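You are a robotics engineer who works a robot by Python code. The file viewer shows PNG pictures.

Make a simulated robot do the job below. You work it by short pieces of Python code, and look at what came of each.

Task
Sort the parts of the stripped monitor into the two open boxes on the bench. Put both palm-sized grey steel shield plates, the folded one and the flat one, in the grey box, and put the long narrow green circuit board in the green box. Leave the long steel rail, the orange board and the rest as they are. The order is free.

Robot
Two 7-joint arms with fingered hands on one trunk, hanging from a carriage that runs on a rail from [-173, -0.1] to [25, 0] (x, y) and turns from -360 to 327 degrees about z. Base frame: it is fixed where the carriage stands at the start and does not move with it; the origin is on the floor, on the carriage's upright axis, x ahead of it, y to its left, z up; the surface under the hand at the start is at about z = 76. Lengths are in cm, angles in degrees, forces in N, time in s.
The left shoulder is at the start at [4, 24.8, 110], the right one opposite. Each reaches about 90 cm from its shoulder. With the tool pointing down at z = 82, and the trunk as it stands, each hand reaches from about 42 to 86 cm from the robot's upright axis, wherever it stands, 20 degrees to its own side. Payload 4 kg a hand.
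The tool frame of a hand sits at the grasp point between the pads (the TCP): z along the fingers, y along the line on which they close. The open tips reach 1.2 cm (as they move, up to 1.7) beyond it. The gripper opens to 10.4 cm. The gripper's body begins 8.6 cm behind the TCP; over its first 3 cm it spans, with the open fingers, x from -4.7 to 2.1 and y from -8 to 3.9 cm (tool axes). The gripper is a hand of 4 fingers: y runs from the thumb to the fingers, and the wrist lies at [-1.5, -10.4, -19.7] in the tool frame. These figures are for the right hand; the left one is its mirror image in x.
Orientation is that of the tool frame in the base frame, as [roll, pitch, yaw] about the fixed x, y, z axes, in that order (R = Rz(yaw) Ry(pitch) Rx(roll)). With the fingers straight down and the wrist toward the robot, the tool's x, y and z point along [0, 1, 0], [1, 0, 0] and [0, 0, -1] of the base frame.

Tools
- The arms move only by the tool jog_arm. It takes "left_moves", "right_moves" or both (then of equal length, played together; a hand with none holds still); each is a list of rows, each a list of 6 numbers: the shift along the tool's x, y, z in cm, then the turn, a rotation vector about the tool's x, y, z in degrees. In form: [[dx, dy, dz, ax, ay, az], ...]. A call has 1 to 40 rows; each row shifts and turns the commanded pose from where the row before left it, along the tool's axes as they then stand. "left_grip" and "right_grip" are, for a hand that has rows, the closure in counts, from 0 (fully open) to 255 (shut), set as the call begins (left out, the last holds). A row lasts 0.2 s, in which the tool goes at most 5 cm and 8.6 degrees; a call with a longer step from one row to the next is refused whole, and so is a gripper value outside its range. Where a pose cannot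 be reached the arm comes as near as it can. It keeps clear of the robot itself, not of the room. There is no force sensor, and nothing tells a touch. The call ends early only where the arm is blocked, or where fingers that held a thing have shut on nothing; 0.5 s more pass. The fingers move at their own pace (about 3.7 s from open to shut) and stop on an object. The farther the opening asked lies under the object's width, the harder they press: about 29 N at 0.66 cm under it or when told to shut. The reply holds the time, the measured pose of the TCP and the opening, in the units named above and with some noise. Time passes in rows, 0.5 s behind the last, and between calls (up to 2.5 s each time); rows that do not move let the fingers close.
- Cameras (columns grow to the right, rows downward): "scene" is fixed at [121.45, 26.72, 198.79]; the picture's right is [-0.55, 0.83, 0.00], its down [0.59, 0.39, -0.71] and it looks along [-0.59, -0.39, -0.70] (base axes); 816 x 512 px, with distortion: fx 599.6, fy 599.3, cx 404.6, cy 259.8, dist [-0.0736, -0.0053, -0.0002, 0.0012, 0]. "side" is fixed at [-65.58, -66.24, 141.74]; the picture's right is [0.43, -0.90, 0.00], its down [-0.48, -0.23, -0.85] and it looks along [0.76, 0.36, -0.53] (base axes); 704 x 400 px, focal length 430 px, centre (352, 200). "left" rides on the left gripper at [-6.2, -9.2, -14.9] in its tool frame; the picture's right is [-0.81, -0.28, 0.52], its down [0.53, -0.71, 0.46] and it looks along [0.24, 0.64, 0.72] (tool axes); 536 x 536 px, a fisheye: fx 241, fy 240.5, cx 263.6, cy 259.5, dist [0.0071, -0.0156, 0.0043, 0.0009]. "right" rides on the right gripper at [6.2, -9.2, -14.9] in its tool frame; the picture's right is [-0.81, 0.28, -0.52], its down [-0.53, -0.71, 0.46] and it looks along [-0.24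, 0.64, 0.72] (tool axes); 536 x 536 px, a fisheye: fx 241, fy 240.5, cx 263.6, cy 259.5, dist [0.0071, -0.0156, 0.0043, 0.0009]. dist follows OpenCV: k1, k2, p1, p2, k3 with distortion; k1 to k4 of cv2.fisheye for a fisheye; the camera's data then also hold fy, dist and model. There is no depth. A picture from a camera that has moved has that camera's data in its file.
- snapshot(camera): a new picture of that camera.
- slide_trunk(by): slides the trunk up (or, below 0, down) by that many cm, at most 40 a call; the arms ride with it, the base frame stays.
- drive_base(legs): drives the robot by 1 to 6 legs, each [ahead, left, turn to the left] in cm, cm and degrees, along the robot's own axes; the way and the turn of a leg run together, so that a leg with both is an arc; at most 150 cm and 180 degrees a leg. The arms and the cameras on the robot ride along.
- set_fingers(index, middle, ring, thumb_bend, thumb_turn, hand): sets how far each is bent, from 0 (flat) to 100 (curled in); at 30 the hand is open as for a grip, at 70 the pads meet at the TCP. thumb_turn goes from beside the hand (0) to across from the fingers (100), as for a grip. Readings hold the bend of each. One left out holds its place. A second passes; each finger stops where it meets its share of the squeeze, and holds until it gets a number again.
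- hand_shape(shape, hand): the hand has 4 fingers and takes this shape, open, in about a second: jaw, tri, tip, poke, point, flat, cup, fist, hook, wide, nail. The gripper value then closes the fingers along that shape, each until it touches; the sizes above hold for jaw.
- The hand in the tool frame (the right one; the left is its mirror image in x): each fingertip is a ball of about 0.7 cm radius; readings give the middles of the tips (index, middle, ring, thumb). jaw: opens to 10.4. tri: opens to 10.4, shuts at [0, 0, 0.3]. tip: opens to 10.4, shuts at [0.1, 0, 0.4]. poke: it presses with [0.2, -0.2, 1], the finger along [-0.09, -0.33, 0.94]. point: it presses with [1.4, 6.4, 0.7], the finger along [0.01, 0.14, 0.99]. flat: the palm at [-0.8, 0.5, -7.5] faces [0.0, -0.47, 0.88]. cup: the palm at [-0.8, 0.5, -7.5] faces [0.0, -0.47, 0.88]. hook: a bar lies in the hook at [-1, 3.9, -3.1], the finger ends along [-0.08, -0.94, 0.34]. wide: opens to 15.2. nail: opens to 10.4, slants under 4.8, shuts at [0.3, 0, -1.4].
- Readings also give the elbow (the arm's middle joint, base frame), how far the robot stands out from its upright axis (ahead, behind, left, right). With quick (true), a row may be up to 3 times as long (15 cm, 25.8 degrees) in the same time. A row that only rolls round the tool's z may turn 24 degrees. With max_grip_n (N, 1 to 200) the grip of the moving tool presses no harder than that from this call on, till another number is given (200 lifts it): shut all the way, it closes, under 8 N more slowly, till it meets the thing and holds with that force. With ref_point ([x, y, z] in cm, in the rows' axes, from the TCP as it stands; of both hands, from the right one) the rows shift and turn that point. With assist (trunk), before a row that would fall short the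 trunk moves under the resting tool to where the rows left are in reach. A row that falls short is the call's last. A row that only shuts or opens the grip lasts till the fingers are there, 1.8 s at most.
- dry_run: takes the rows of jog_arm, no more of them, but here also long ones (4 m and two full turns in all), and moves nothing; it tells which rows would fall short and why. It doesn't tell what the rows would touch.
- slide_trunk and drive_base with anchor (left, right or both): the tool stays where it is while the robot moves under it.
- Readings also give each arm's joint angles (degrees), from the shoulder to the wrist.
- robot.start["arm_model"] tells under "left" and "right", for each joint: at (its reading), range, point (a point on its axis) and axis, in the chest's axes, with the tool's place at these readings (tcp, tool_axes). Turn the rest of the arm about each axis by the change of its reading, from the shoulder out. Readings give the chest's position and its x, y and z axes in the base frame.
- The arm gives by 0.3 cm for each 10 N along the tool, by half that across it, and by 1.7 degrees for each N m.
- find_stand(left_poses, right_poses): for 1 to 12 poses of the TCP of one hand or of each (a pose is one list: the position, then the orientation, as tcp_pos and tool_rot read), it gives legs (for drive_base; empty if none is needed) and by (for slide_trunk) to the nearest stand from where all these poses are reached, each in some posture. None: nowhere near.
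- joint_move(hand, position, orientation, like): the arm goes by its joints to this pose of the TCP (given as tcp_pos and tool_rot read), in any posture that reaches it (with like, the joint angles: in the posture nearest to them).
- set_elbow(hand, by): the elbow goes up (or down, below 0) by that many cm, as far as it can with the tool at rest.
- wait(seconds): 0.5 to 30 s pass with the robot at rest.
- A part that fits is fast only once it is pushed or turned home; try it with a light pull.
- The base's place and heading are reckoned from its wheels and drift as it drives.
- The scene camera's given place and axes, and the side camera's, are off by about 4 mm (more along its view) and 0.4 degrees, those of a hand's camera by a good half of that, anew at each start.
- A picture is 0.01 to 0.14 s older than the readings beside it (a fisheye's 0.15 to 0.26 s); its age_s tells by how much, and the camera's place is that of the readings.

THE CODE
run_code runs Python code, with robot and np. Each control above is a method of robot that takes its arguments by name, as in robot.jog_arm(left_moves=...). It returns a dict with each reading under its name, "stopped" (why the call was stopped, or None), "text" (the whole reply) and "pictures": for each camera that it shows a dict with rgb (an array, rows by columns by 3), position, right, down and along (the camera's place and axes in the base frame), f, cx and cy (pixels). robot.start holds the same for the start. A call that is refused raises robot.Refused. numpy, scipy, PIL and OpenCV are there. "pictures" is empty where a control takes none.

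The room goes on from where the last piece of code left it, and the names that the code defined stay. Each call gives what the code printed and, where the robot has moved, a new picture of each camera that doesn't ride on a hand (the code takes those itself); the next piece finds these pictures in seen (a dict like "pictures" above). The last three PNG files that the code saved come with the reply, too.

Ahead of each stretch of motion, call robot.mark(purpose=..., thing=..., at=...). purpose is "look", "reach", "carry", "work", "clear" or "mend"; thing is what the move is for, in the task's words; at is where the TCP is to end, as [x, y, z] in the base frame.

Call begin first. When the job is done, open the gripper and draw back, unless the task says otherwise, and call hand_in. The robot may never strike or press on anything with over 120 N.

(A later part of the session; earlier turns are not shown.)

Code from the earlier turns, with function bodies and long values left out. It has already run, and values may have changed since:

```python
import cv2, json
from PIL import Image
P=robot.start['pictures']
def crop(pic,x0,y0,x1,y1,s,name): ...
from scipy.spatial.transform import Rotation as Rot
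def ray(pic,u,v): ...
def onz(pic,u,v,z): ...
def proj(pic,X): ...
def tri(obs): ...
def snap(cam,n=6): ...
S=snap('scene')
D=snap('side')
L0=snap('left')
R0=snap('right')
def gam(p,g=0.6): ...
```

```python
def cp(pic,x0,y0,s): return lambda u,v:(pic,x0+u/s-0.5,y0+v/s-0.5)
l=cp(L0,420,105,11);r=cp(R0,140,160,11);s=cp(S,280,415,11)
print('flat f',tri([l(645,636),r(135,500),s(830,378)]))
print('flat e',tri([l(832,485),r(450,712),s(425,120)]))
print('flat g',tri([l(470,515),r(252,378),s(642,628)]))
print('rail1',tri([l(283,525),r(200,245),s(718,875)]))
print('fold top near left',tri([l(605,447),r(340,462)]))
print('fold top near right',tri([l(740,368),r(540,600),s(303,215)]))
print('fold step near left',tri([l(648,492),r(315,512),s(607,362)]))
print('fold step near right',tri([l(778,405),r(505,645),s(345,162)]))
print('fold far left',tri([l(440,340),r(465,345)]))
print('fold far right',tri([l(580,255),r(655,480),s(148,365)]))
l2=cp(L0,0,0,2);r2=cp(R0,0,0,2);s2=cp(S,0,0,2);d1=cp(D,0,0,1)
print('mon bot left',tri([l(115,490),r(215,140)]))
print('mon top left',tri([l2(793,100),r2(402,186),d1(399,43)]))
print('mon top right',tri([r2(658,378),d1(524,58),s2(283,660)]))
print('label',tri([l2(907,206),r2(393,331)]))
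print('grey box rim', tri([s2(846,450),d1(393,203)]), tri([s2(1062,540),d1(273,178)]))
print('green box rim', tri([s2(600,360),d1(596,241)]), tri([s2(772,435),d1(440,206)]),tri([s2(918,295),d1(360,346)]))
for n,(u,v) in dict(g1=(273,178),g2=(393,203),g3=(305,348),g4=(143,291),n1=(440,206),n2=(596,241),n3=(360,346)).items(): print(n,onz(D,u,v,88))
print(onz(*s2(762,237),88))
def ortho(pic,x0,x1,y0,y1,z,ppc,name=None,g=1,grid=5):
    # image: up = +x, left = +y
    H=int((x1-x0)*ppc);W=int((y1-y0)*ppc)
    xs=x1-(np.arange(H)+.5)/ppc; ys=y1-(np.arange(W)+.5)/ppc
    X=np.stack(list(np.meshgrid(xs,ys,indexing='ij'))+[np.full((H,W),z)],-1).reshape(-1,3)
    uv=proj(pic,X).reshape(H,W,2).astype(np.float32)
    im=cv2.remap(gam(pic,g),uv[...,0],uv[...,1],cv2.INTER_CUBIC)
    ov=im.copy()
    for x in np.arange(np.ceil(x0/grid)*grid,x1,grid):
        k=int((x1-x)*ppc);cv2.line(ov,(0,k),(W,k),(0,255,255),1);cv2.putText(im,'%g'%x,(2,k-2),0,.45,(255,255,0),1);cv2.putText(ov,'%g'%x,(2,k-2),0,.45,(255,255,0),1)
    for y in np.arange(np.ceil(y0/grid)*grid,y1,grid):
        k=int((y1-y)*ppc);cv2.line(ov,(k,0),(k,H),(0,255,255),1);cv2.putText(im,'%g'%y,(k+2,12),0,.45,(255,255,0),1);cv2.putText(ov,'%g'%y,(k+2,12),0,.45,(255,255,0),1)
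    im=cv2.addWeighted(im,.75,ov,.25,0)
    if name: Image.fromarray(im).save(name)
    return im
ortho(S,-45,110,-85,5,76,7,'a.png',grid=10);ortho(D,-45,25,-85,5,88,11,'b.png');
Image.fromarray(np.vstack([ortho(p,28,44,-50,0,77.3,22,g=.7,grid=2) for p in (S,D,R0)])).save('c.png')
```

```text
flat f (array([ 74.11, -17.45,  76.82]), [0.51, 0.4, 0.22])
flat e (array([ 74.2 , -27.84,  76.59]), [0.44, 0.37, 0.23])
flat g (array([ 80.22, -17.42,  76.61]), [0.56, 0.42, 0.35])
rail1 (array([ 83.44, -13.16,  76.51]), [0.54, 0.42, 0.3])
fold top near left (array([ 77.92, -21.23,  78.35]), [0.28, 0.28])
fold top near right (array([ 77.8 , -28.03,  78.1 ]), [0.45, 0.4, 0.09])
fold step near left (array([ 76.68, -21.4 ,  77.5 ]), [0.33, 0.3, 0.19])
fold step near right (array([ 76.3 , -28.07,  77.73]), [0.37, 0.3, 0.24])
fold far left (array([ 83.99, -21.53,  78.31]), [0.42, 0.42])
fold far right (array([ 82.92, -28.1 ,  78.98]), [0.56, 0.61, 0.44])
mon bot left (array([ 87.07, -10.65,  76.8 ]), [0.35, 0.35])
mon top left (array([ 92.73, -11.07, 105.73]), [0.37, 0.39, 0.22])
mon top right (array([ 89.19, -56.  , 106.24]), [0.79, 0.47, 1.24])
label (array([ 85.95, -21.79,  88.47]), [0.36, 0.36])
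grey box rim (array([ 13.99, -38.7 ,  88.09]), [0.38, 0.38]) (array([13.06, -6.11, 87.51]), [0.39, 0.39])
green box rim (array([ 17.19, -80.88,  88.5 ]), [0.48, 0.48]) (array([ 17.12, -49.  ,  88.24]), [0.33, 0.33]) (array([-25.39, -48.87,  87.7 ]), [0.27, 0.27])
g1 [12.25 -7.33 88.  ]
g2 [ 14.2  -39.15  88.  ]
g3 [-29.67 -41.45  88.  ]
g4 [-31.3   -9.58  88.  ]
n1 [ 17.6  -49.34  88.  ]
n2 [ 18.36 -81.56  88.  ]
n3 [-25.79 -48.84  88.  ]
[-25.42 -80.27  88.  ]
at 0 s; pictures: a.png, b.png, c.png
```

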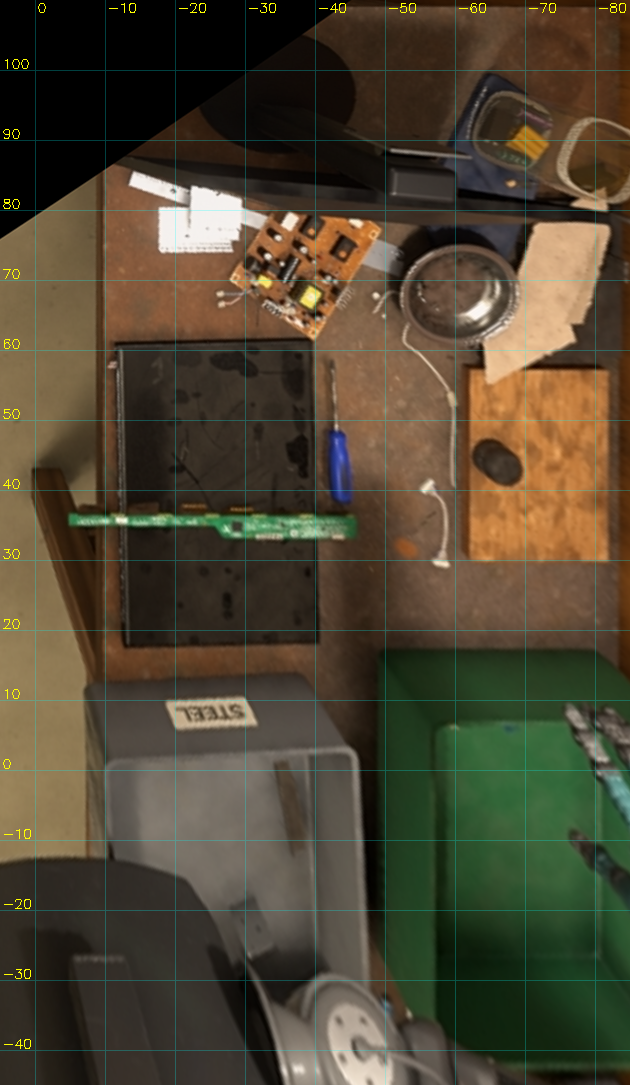

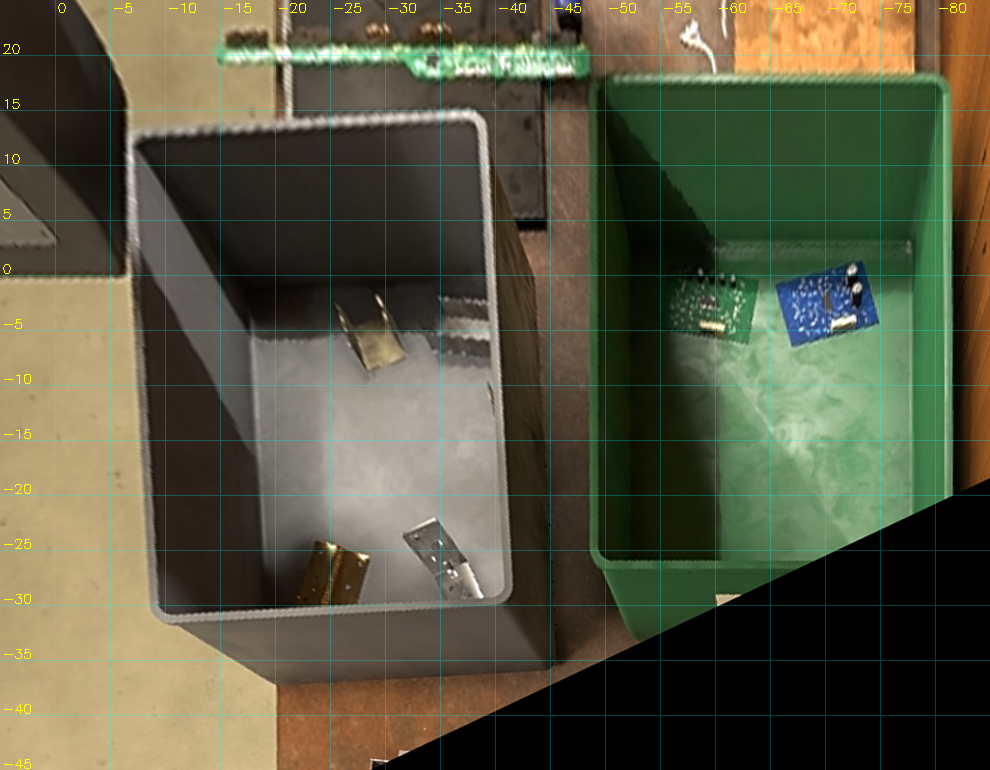

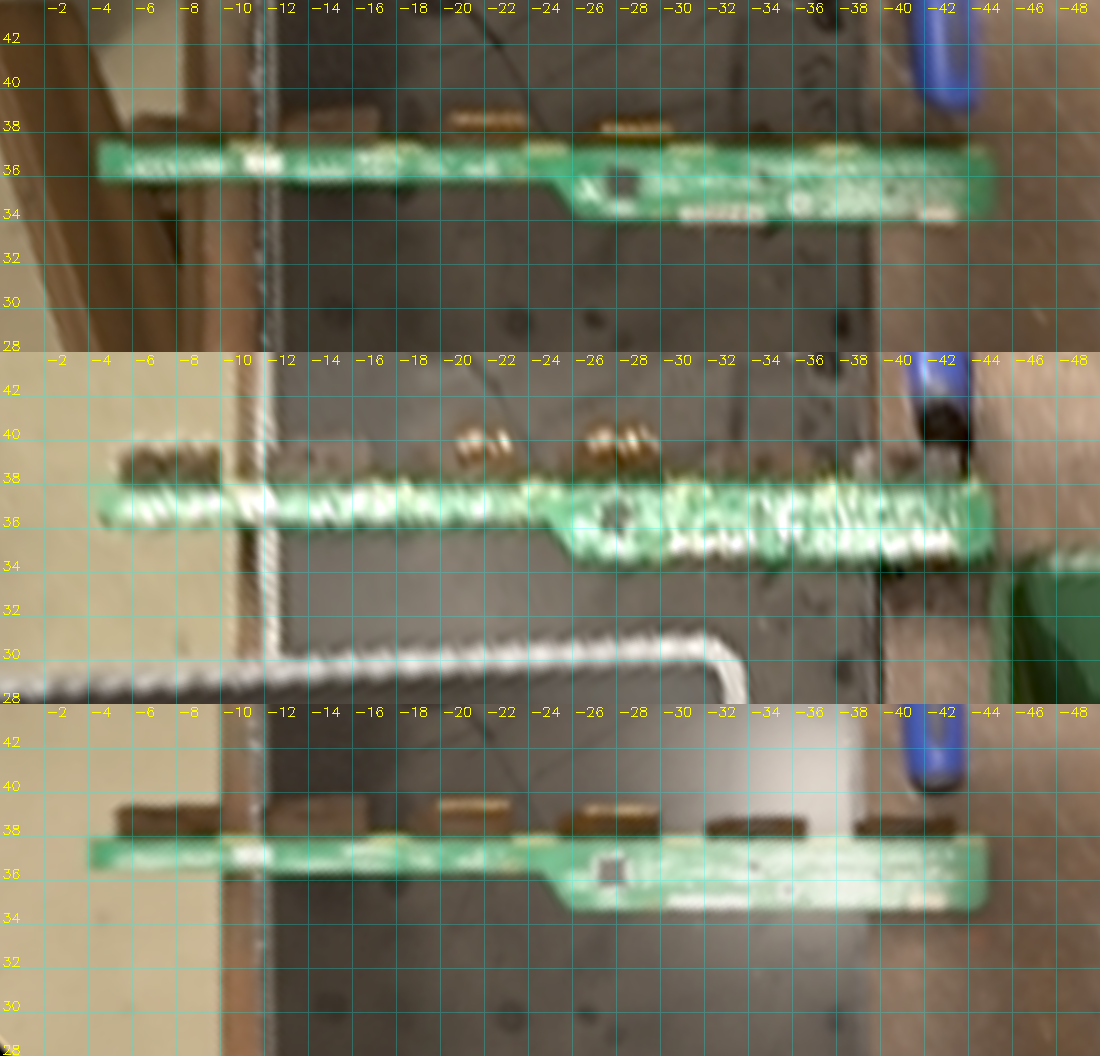

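```python
from scipy.spatial.transform import Slerp
from scipy.interpolate import CubicSpline, PchipInterpolator
st=robot.start
def RM(e): return Rot.from_euler('xyz',e,degrees=True)
def pose(h): return np.array(st[h+'_tcp_pos'],float),RM(st[h+'_tool_rot'])
def down(yaw): return RM([180,0,yaw])
def rows_from(ps,Rs):
    out=[]
    for i in range(1,len(ps)):
        out.append(list(Rs[i-1].inv().apply(ps[i]-ps[i-1]))+list((Rs[i-1].inv()*Rs[i]).as_rotvec(degrees=True)))
    return [[float(a) for a in r] for r in out]
def path(h,wps,v=3.8,w=7.0,start=None,blend=6.0,nmin=2):
    p0,R0_=start if start else pose(h)
    Ps=[p0]+[np.array(p,float) for p,_ in wps]; Rs=[R0_]
    for _,R in wps: Rs.append(R if R is not None else Rs[-1])
    seg=[max(np.linalg.norm(Ps[i+1]-Ps[i])/v,np.degrees((Rs[i].inv()*Rs[i+1]).magnitude())/w,1e-3) for i in range(len(Ps)-1)]
    T=np.r_[0,np.cumsum(seg)]; sl=Slerp(T,Rot.concatenate(Rs)); Ps=np.array(Ps)
    lin=lambda t:np.array([np.interp(t,T,Ps[:,k]) for k in range(3)])
    def at(t):
        for i in range(1,len(T)-1):
            b=min(blend/v,seg[i-1]/2,seg[i]/2)
            if abs(t-T[i])<b:
                u=(t-T[i]+b)/(2*b); return (1-u)**2*lin(T[i]-b)+2*u*(1-u)*Ps[i]+u*u*lin(T[i]+b)
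        return lin(t)
    n=max(nmin,int(np.ceil(T[-1])))
    while True:
        wv=np.minimum(1,np.minimum(np.arange(n)+1,n-np.arange(n))/3.)
        if wv.sum()>=T[-1]: break
        n+=1
    ts=np.clip(np.r_[0,np.cumsum(wv)]/wv.sum()*T[-1],0,T[-1])
    return rows_from([at(t) for t in ts],[sl(t) for t in ts])
def show(h):
    print('t',st['clock'],'stopped:',st['stopped'],'base',st['robot x, y, heading'],'chest',st['chest position'])
    for k in('tcp_pos','tool_rot','gripper_width','shape','bend','fingertips','joint angles','elbow'): print(' ',h,k,st[h+'_'+k])
def jog(h,rows,grip=None,quiet=False,**kw):
    global st
    a={h+'_moves':rows}
    if grip is not None: a[h+'_grip']=int(grip)
    st=robot.jog_arm(**a,**kw)
    if not quiet: show(h)
    return st
def dry(h,rows):
    o=robot.dry_run(**{h+'_moves':rows}); print(len(rows),o['text']); return o
AM=robot.start['arm_model']
def fk(h,q):
    m=AM[h];R=np.eye(3);t=np.zeros(3);pts=[]
    for i in range(7):
        p=np.array(m['point'][i]);a=np.array(m['axis'][i]);a=a/np.linalg.norm(a)
        pts.append(R@p+t)
        Ri=Rot.from_rotvec(a*np.radians(q[i]-m['at'][i])).as_matrix()
        t=t+R@(p-Ri@p);R=R@Ri
    return R@np.array(m['tcp'])+t,R@np.array(m['tool_axes']).T,np.array(pts)
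o=dry('right',path('right',[([36,-31.2,88],down(90)),([36,-31.2,76.5],None)]))
print(o.keys())
o=dry('right',path('right',[([36,-31.2,88],down(90)),([36,-31.2,76.5],None),([36,-31.2,86],None),([54,-42,97],None),([54,-42,77],None)]))
Image.fromarray(np.hstack([ortho(p,-32,20,-85,-5,76.5,9,g=.7,grid=5) for p in (S,D)])).save('a.png')
ortho(R0,-5,25,-85,-45,76.5,20,'b.png',g=.7)
crop(gam(S,.8),300,120,380,215,10,'c.png')
```

```text
14 right hand would fall short: row 8, 9, 10, 11, 12, 13 (row 8: joint 4 at its end (1 is at the shoulder); short by 3.6 cm and 0.0 degrees; the last pose is in reach with the trunk moved by 5.0 cm; with assist the robot looks for a place from which the rows are in reach)
right fingertips at the last pose, as now bent (base frame): [[41.7, -30.5, 76.1], [41.8, -32.2, 76.0], [41.8, -33.9, 76.4], [30.0, -31.2, 76.2]]
dict_keys(['stopped', 'text', 'right hand would fall short', 'right fingertips at the last pose, as now bent (base frame)', 'pictures'])
28 right hand would fall short: row 7, 8, 9, 10, 11, 12 (row 7: joint 4 at its end (1 is at the shoulder); short by 0.8 cm and 0.0 degrees; another posture of the arm reaches the last pose; with assist the robot looks for a place from which the rows are in reach)
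right fingertips at the last pose, as now bent (base frame): [[59.8, -41.3, 76.6], [59.9, -43.0, 76.5], [59.9, -44.7, 76.9], [48.1, -41.9, 76.7]]
at 0 s; pictures: scene, side, a.png, b.png, c.png
```

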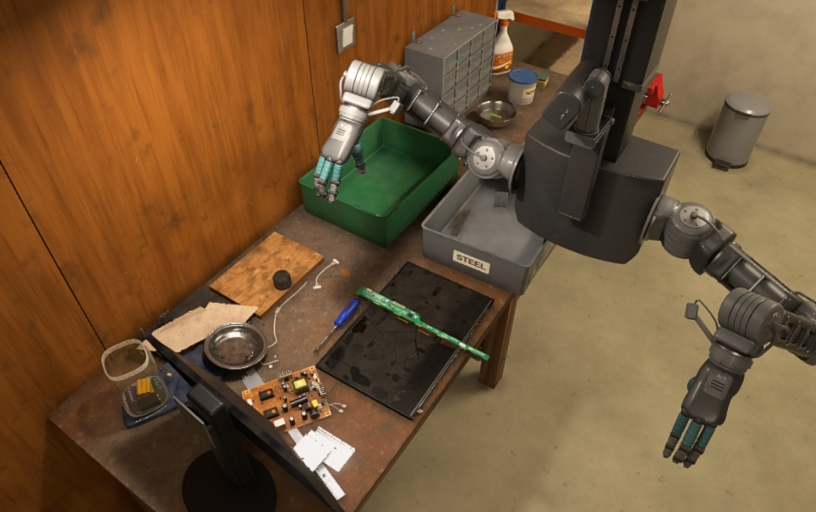

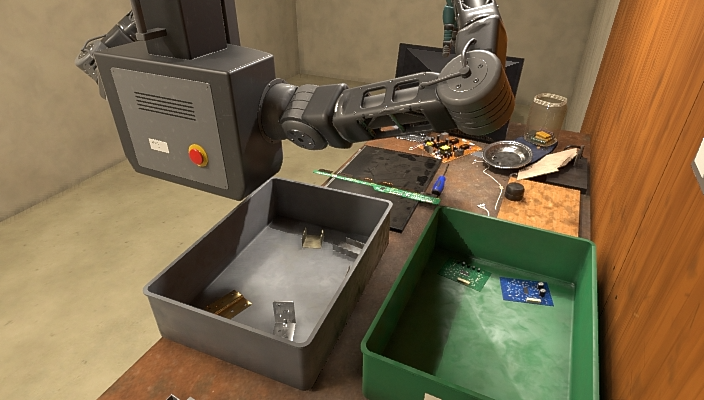

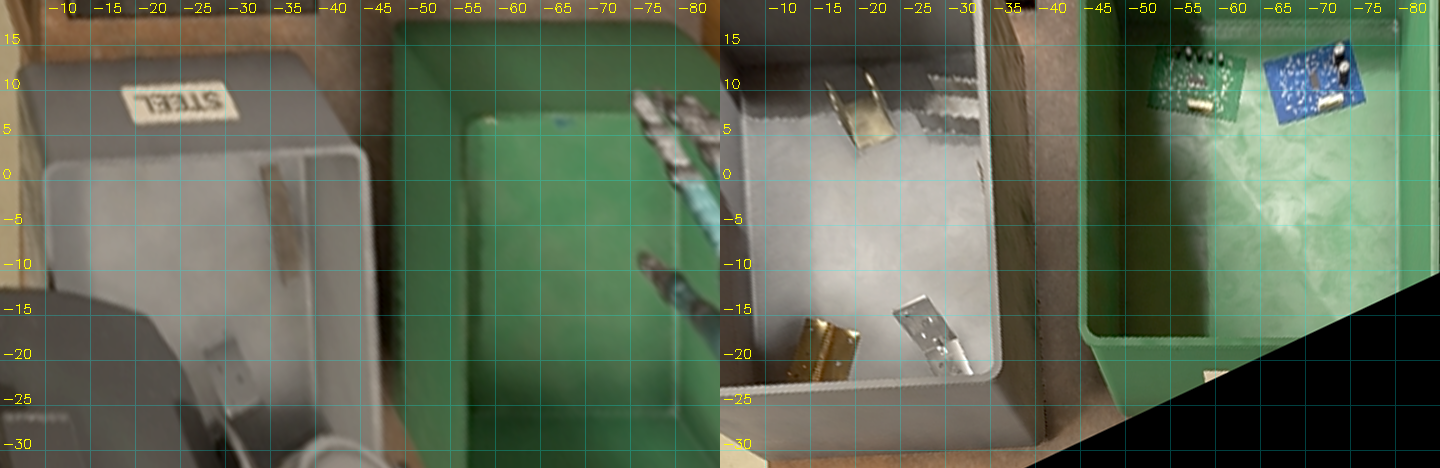

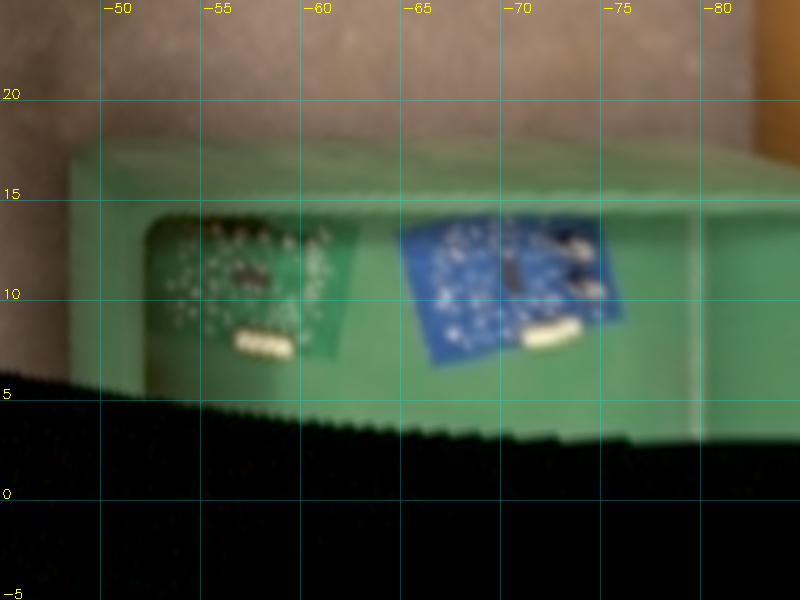

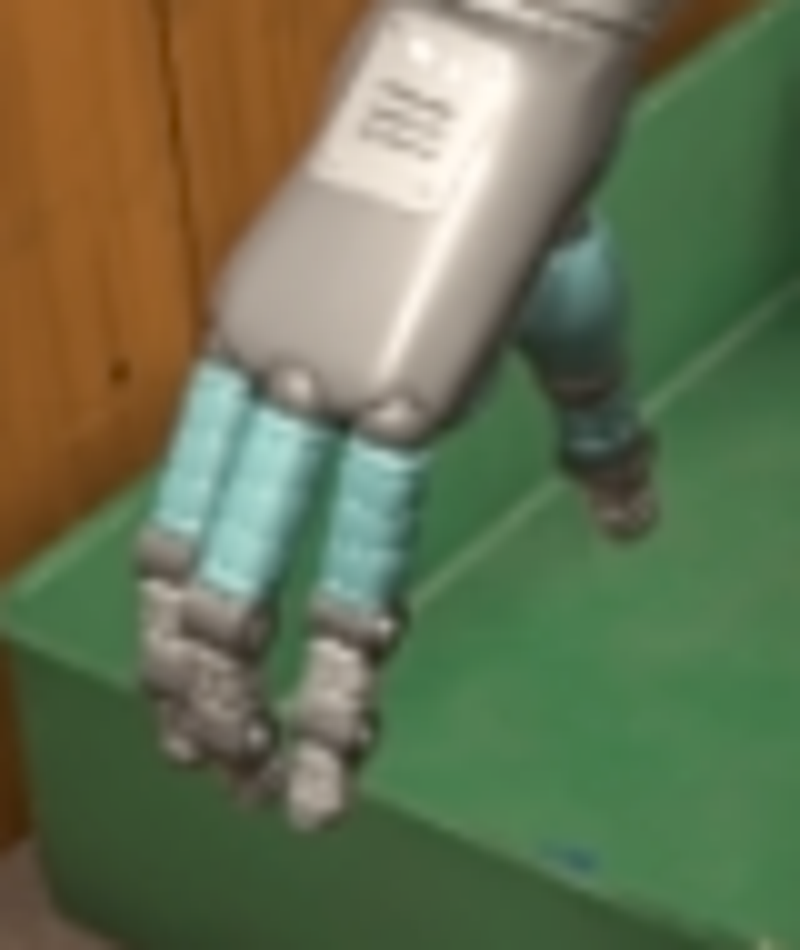

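```python
def ony(pic,u,v,y):
    o,d=ray(pic,u,v); return o+d*(y-o[1])/d[1]
b=onz(*s2(977,187),76);print('cab front bottom far',b)
print(ony(*s2(885,125),b[1]),ony(*s2(992,37),b[1]), onz(*s2(812,245),76))
print('bowl',onz(*s2(990,228),80),'tub',onz(*s2(1042,200),76),'switch',ony(*s2(692,72),-83))
crop(gam(R0,.45),150,80,340,270,5.5,'a.png');crop(gam(L0,.45),385,30,520,170,7,'b.png')
print(robot.find_stand(right_poses=[[79.5,-24.7,77.5]+list((down(180)*Rot.from_euler('y',-15,degrees=True)).as_euler('xyz',degrees=True)),[77,-21,77,180,0,90]])['text'])
print((down(180)*Rot.from_euler('y',-15,degrees=True)).as_matrix())
Image.fromarray(np.vstack([np.hstack([ortho(p,71,88,-33,-11,z,22,g=g,grid=2) for p,g in ((S,2),(L0,.6),(R0,.6))]) for z in (76.4,78.3)])).save('c.png')
```

```text
cab front bottom far [-81.31 -66.4   76.  ]
[-42.25 -66.4  105.67] [-81.08 -66.4  107.45] [-44.2  -82.26  76.  ]
bowl [-62.33 -54.14  80.  ] tub [-84.01 -53.09  76.  ] switch [-12.72 -83.   121.92]
legs: [[22.43, 0.02, 0.0]]
by: 0.0
[[-0.97  0.    0.26]
 [ 0.    1.    0.  ]
 [-0.26  0.   -0.97]]
at 0 s; pictures: scene, side, a.png, b.png, c.png
```

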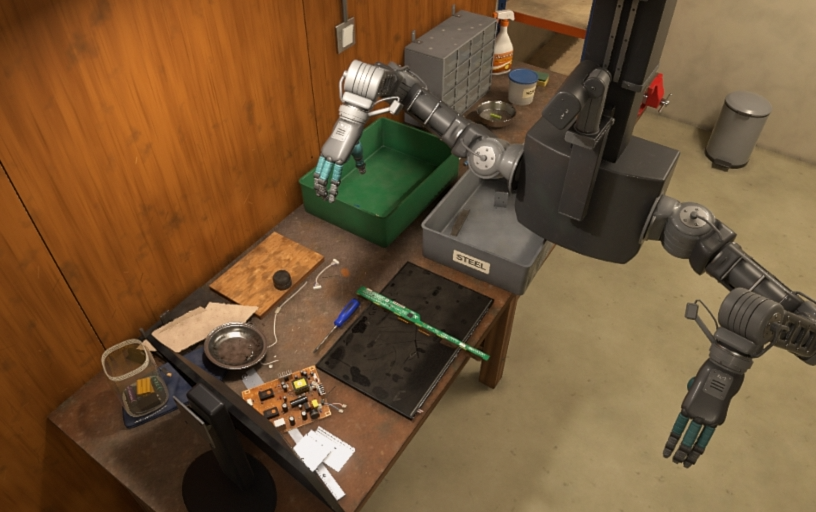

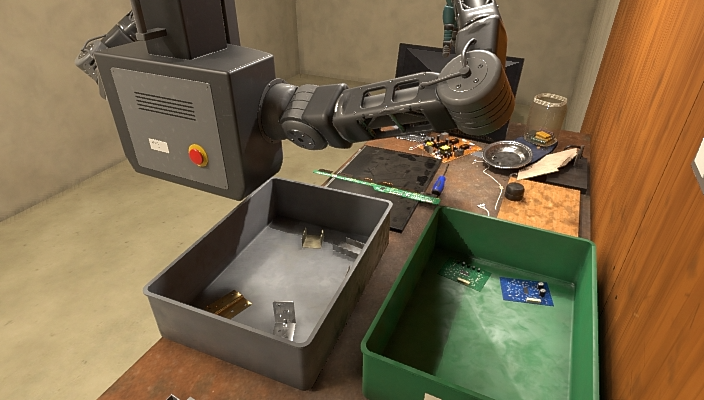

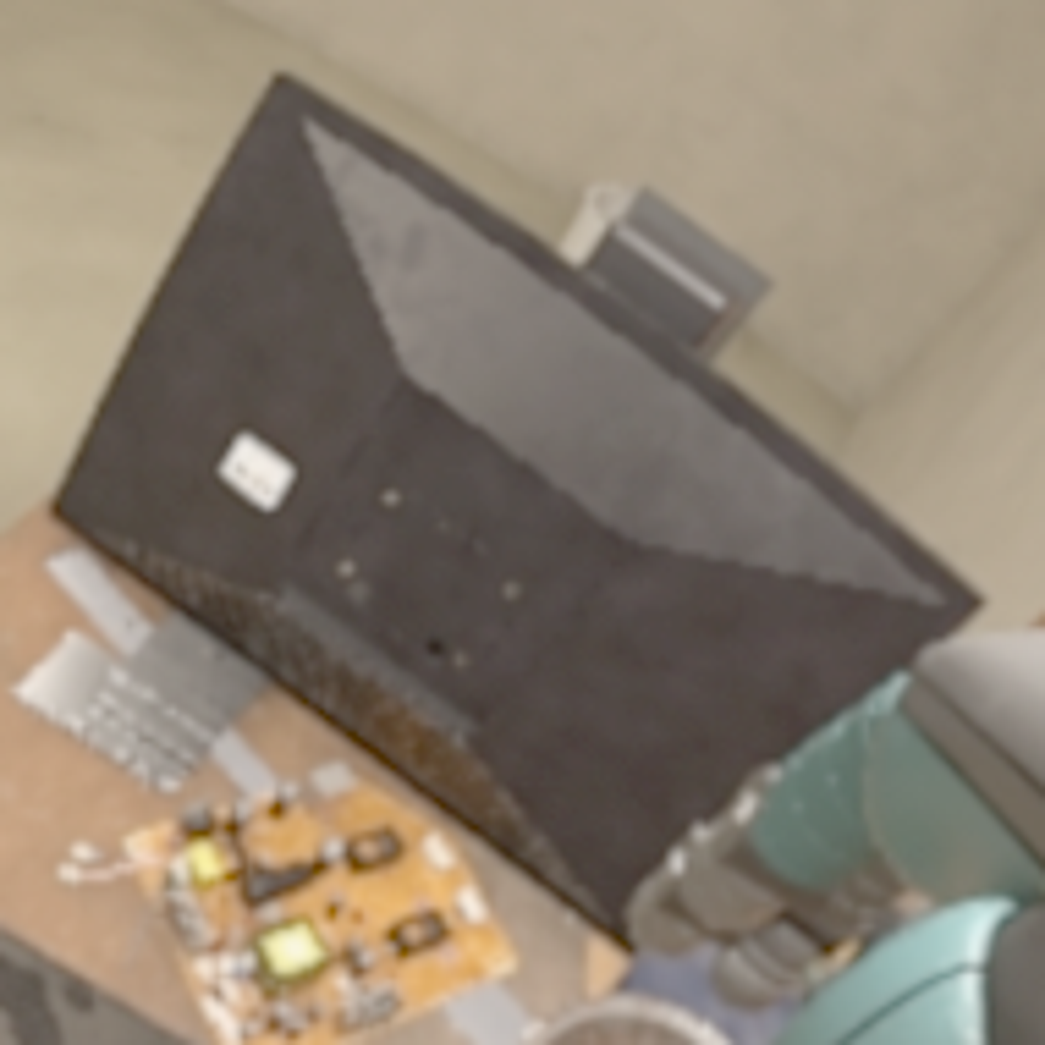

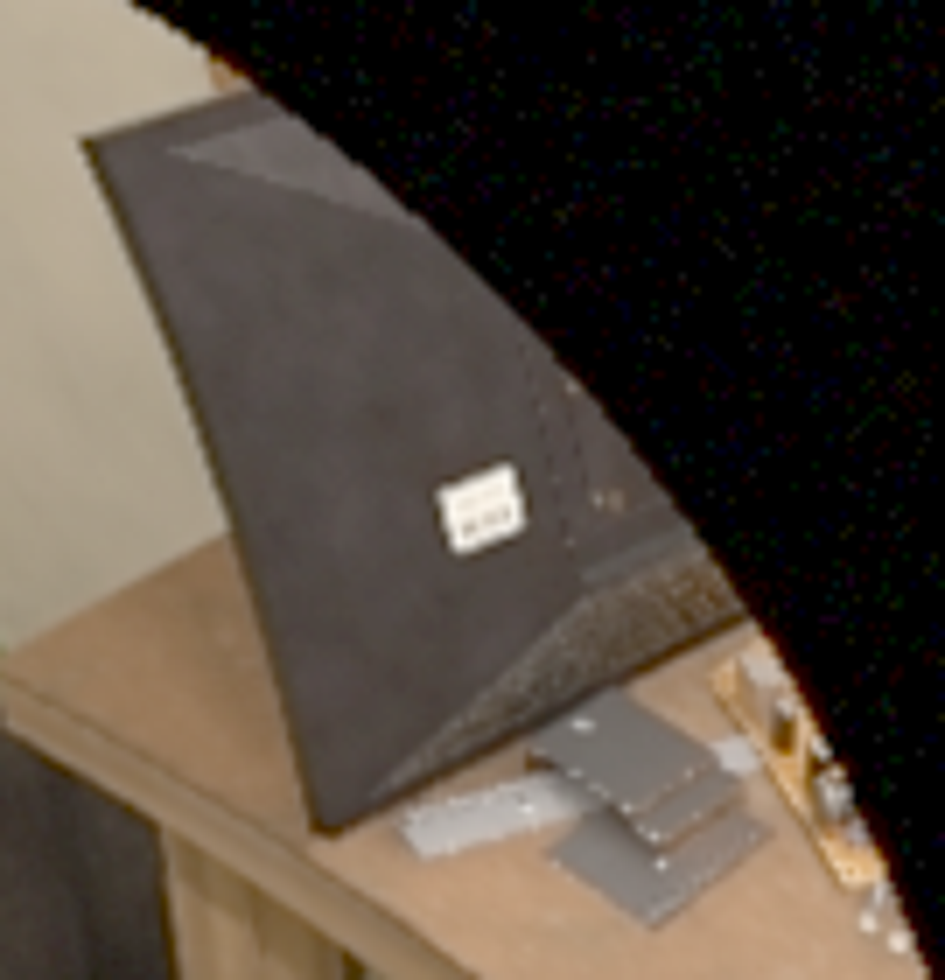

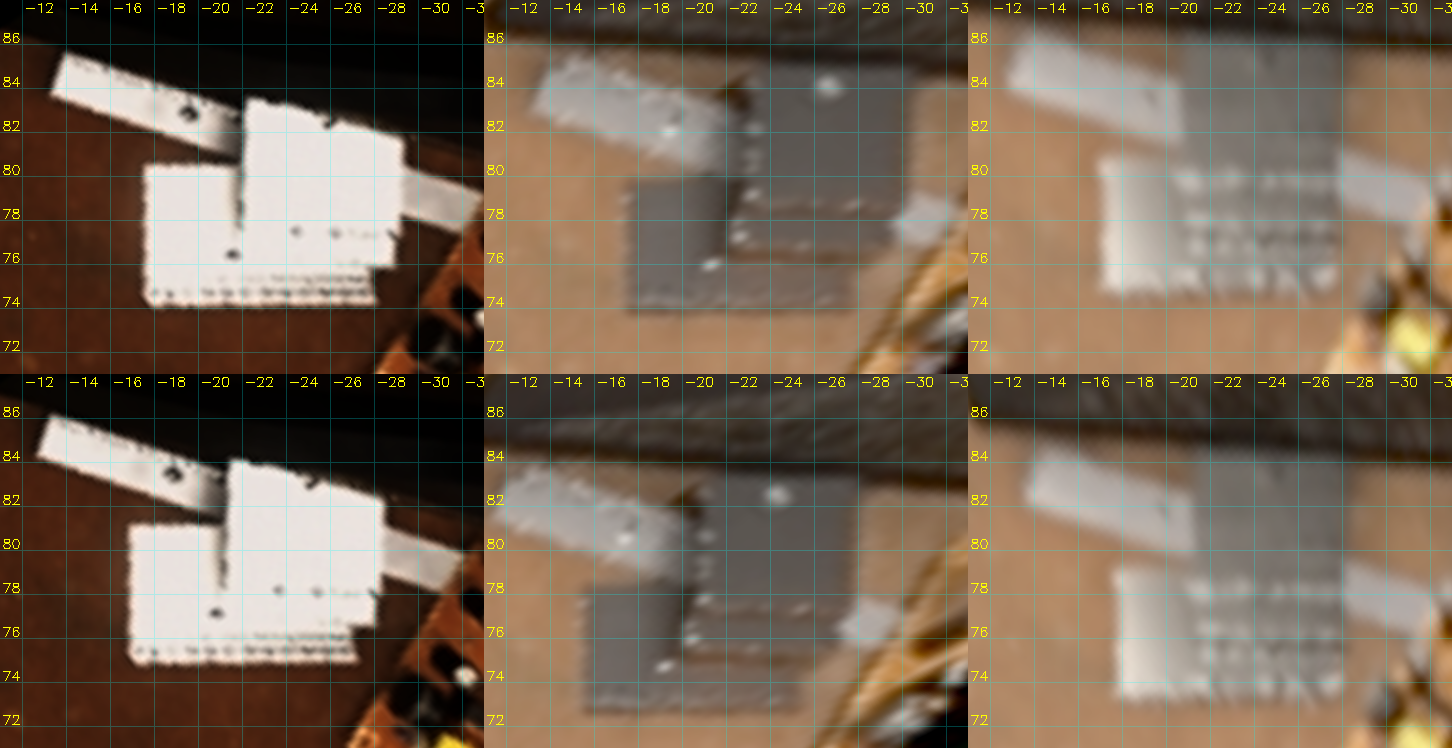

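```python
print('bulge low corner',tri([cp(L0,385,30,7)(580,590),cp(R0,150,80,5.5)(272,600)]))
robot.mark(purpose='reach',thing='folded steel shield plate',at=[79.5,-24.7,77.6])
st=robot.drive_base(legs=[[22,0,0]]);show('right')
st=robot.hand_shape(shape='tri',hand='right');show('right')
R1=snap('right',4)
RF=down(180)*Rot.from_euler('y',-12,degrees=True)
pre=np.array([79.5,-24.7,77.6])-RF.apply([0,0,9])
rows=path('right',[(pre-RF.apply([0,0,9])+[-2,0,0],RF),(pre,RF)])
dry('right',rows)
dry('right',rows+[[0,0,3,0,0,0]]*3)
crop(gam(R1,.7),80,120,340,380,4,'a.png')
```

```text
bulge low corner (array([ 83.87, -26.29,  83.68]), [0.05, 0.05])
t 1.9 stopped: None base [21.59, -0.09, -0.0] chest [21.73, -0.06, 110.08]
  right tcp_pos [62.28, -42.73, 117.65]
  right tool_rot [179.9, 0.1, 89.9]
  right gripper_width 10.38
  right shape jaw
  right bend [30.0, 30.0, 30.0, 30.0, 97.0]
  right fingertips [[0.59, 5.81, 0.28], [-1.04, 5.88, 0.37], [-2.83, 5.88, 0.08], [0.02, -5.91, 0.19]]
  right joint angles [30.9, 107.0, 6.3, 113.1, 105.6, -83.4, 24.0]
  right elbow [23.2, -55.53, 120.02]
t 2.8 stopped: None base [22.16, -0.16, 0.1] chest [21.76, -0.06, 110.08]
  right tcp_pos [62.31, -42.72, 117.64]
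  right tool_rot [179.9, 0.1, 89.9]
  right gripper_width 10.22
  right shape tri
  right bend [31.0, 30.0, 94.0, 30.0, 97.0]
  right fingertips [[0.81, 5.79, 0.33], [-0.89, 5.86, 0.37], [-2.47, -0.67, -5.31], [0.02, -5.98, 0.24]]
  right joint angles [30.9, 107.0, 6.3, 113.1, 105.6, -83.4, 24.0]
  right elbow [23.2, -55.53, 120.02]
18 every row is in reach
right fingertips at the last pose, as now bent (base frame): [[76.6, -18.8, 85.9], [78.3, -18.7, 86.2], [78.7, -25.3, 92.2], [77.4, -30.6, 86.2]]
21 every row is in reach
right fingertips at the last pose, as now bent (base frame): [[78.5, -18.8, 77.1], [80.2, -18.7, 77.3], [80.5, -25.3, 83.3], [79.3, -30.6, 77.3]]
at 3 s; pictures: scene, side, a.png
```

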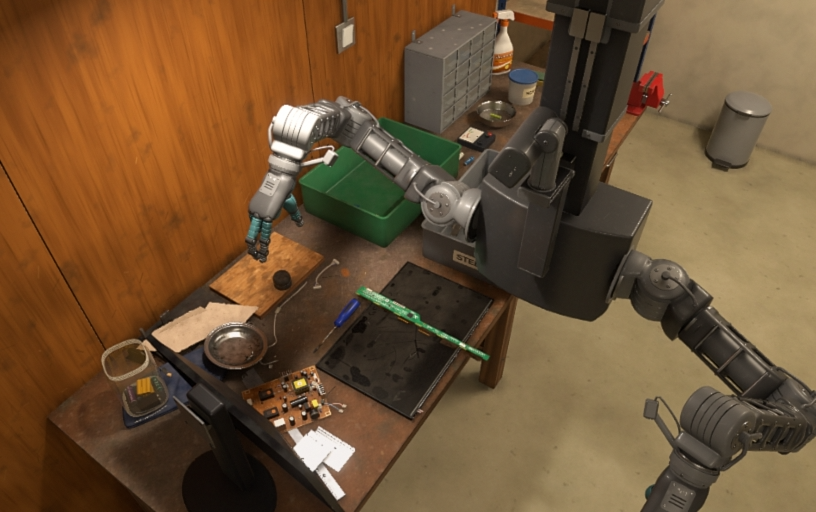

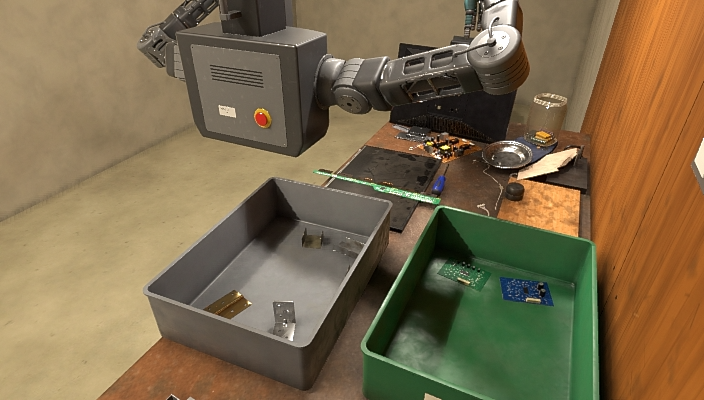

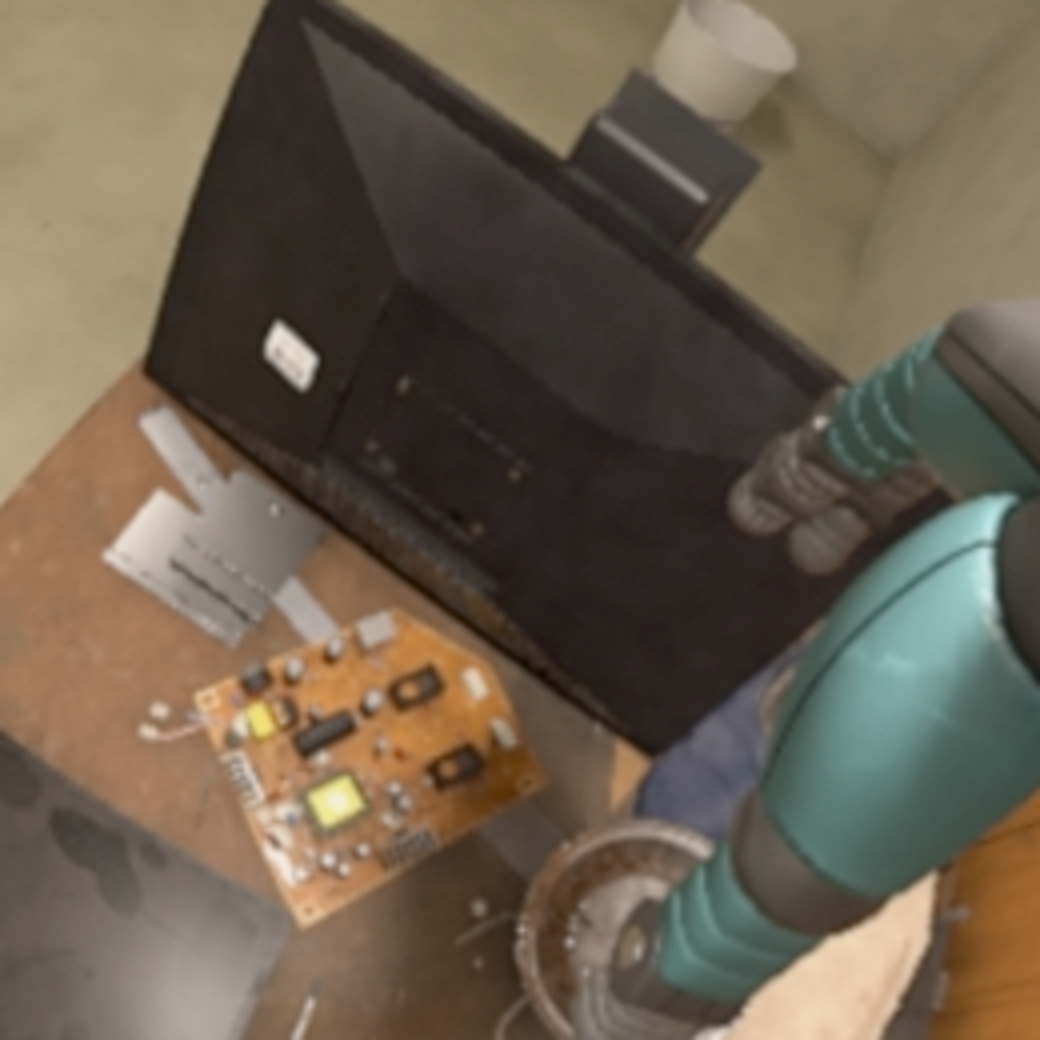

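```python
D1=snap('side',4);L1=snap('left',4)
jog('right',rows,grip=35)
R2=snap('right',5)
crop(gam(R2,.7),0,0,536,536,2,'a.png')
Image.fromarray(np.hstack([ortho(R2,70,88,-33,-11,z,30,g=.7,grid=2) for z in (76.3,78.3)])).save('b.png')
```

```text
t 6.9 stopped: None base [22.16, -0.16, 0.1] chest [21.76, -0.06, 110.08]
  right tcp_pos [77.41, -24.43, 86.4]
  right tool_rot [179.8, 11.7, 179.8]
  right gripper_width 9.1
  right shape tri
  right bend [35.0, 35.0, 95.0, 35.0, 98.0]
  right fingertips [[0.81, 5.16, 0.37], [-0.86, 5.31, 0.43], [-2.47, -0.75, -5.57], [0.03, -5.32, 0.31]]
  right joint angles [-60.3, 127.0, 43.5, 94.8, 145.0, -44.2, -84.9]
  right elbow [45.15, -49.33, 118.62]
at 7 s; pictures: scene, side, a.png, b.png
```

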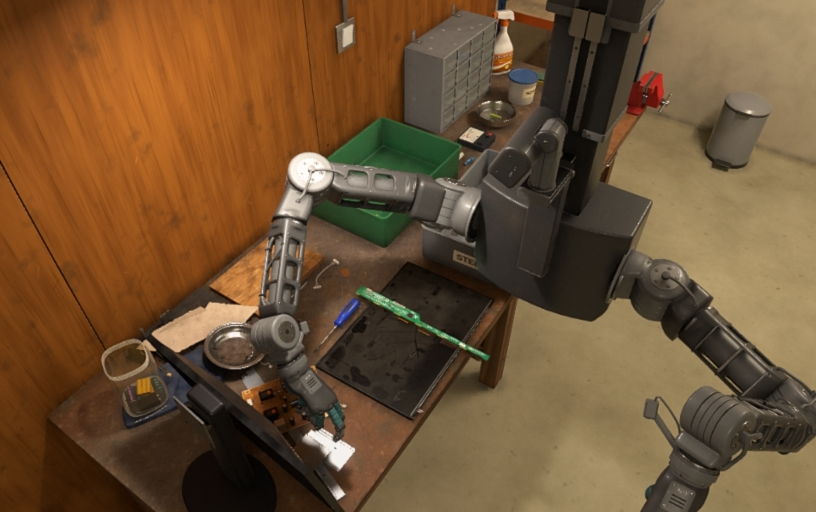

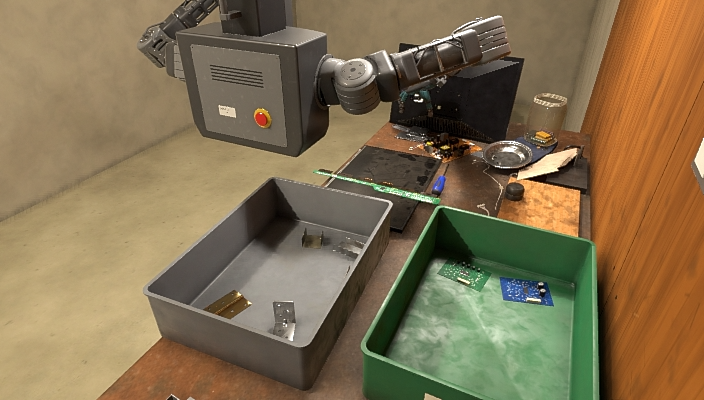

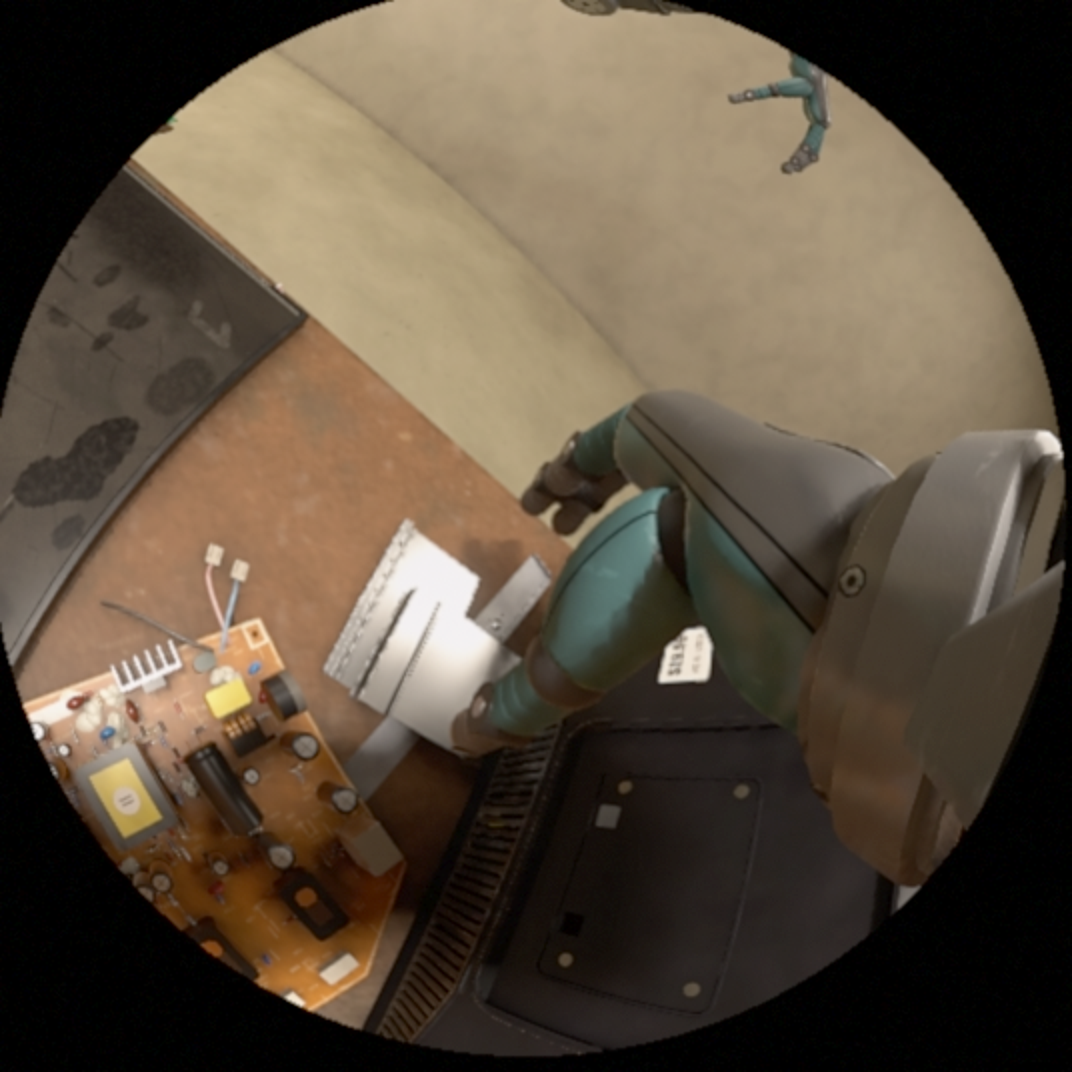

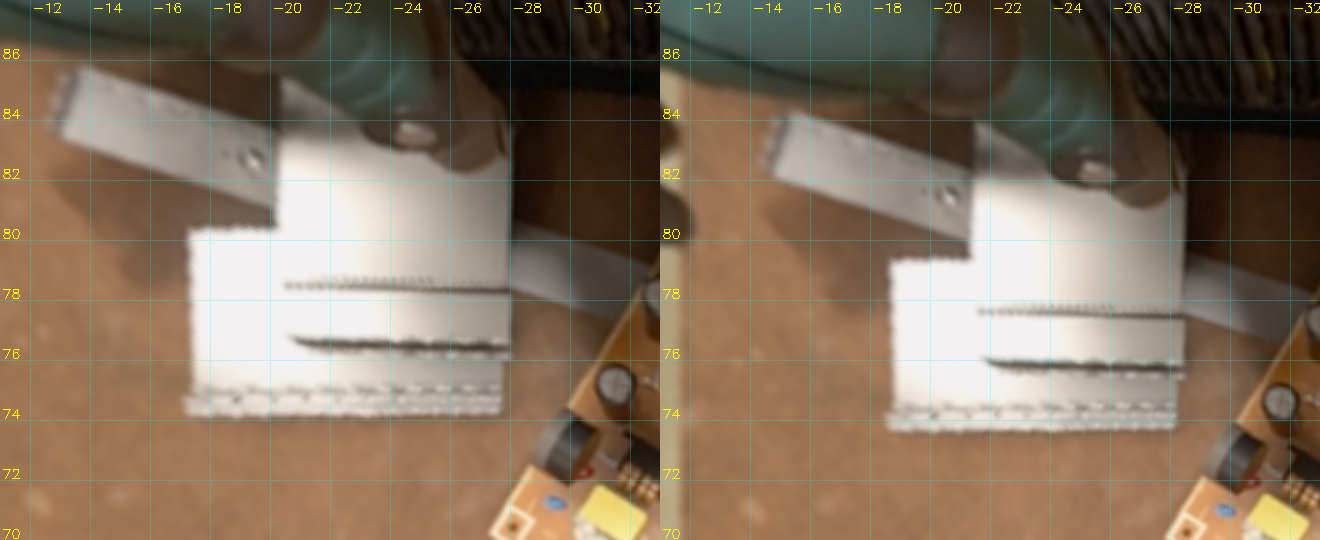

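```python
crop(gam(R2,1),150,250,290,390,8,'a.png')
crop(gam(R1,.8),100,215,175,290,14,'b.png')
print(proj(L1,[79,-23,77]))
u,v=proj(L1,[79,-23,77])[0].astype(int)
crop(gam(L1,.6),u-45,v-40,u+35,v+40,13,'c.png');print(u-45,v-40)
```

```text
[[533.01 189.25]]
488 149
at 7 s; pictures: a.png, b.png, c.png
```

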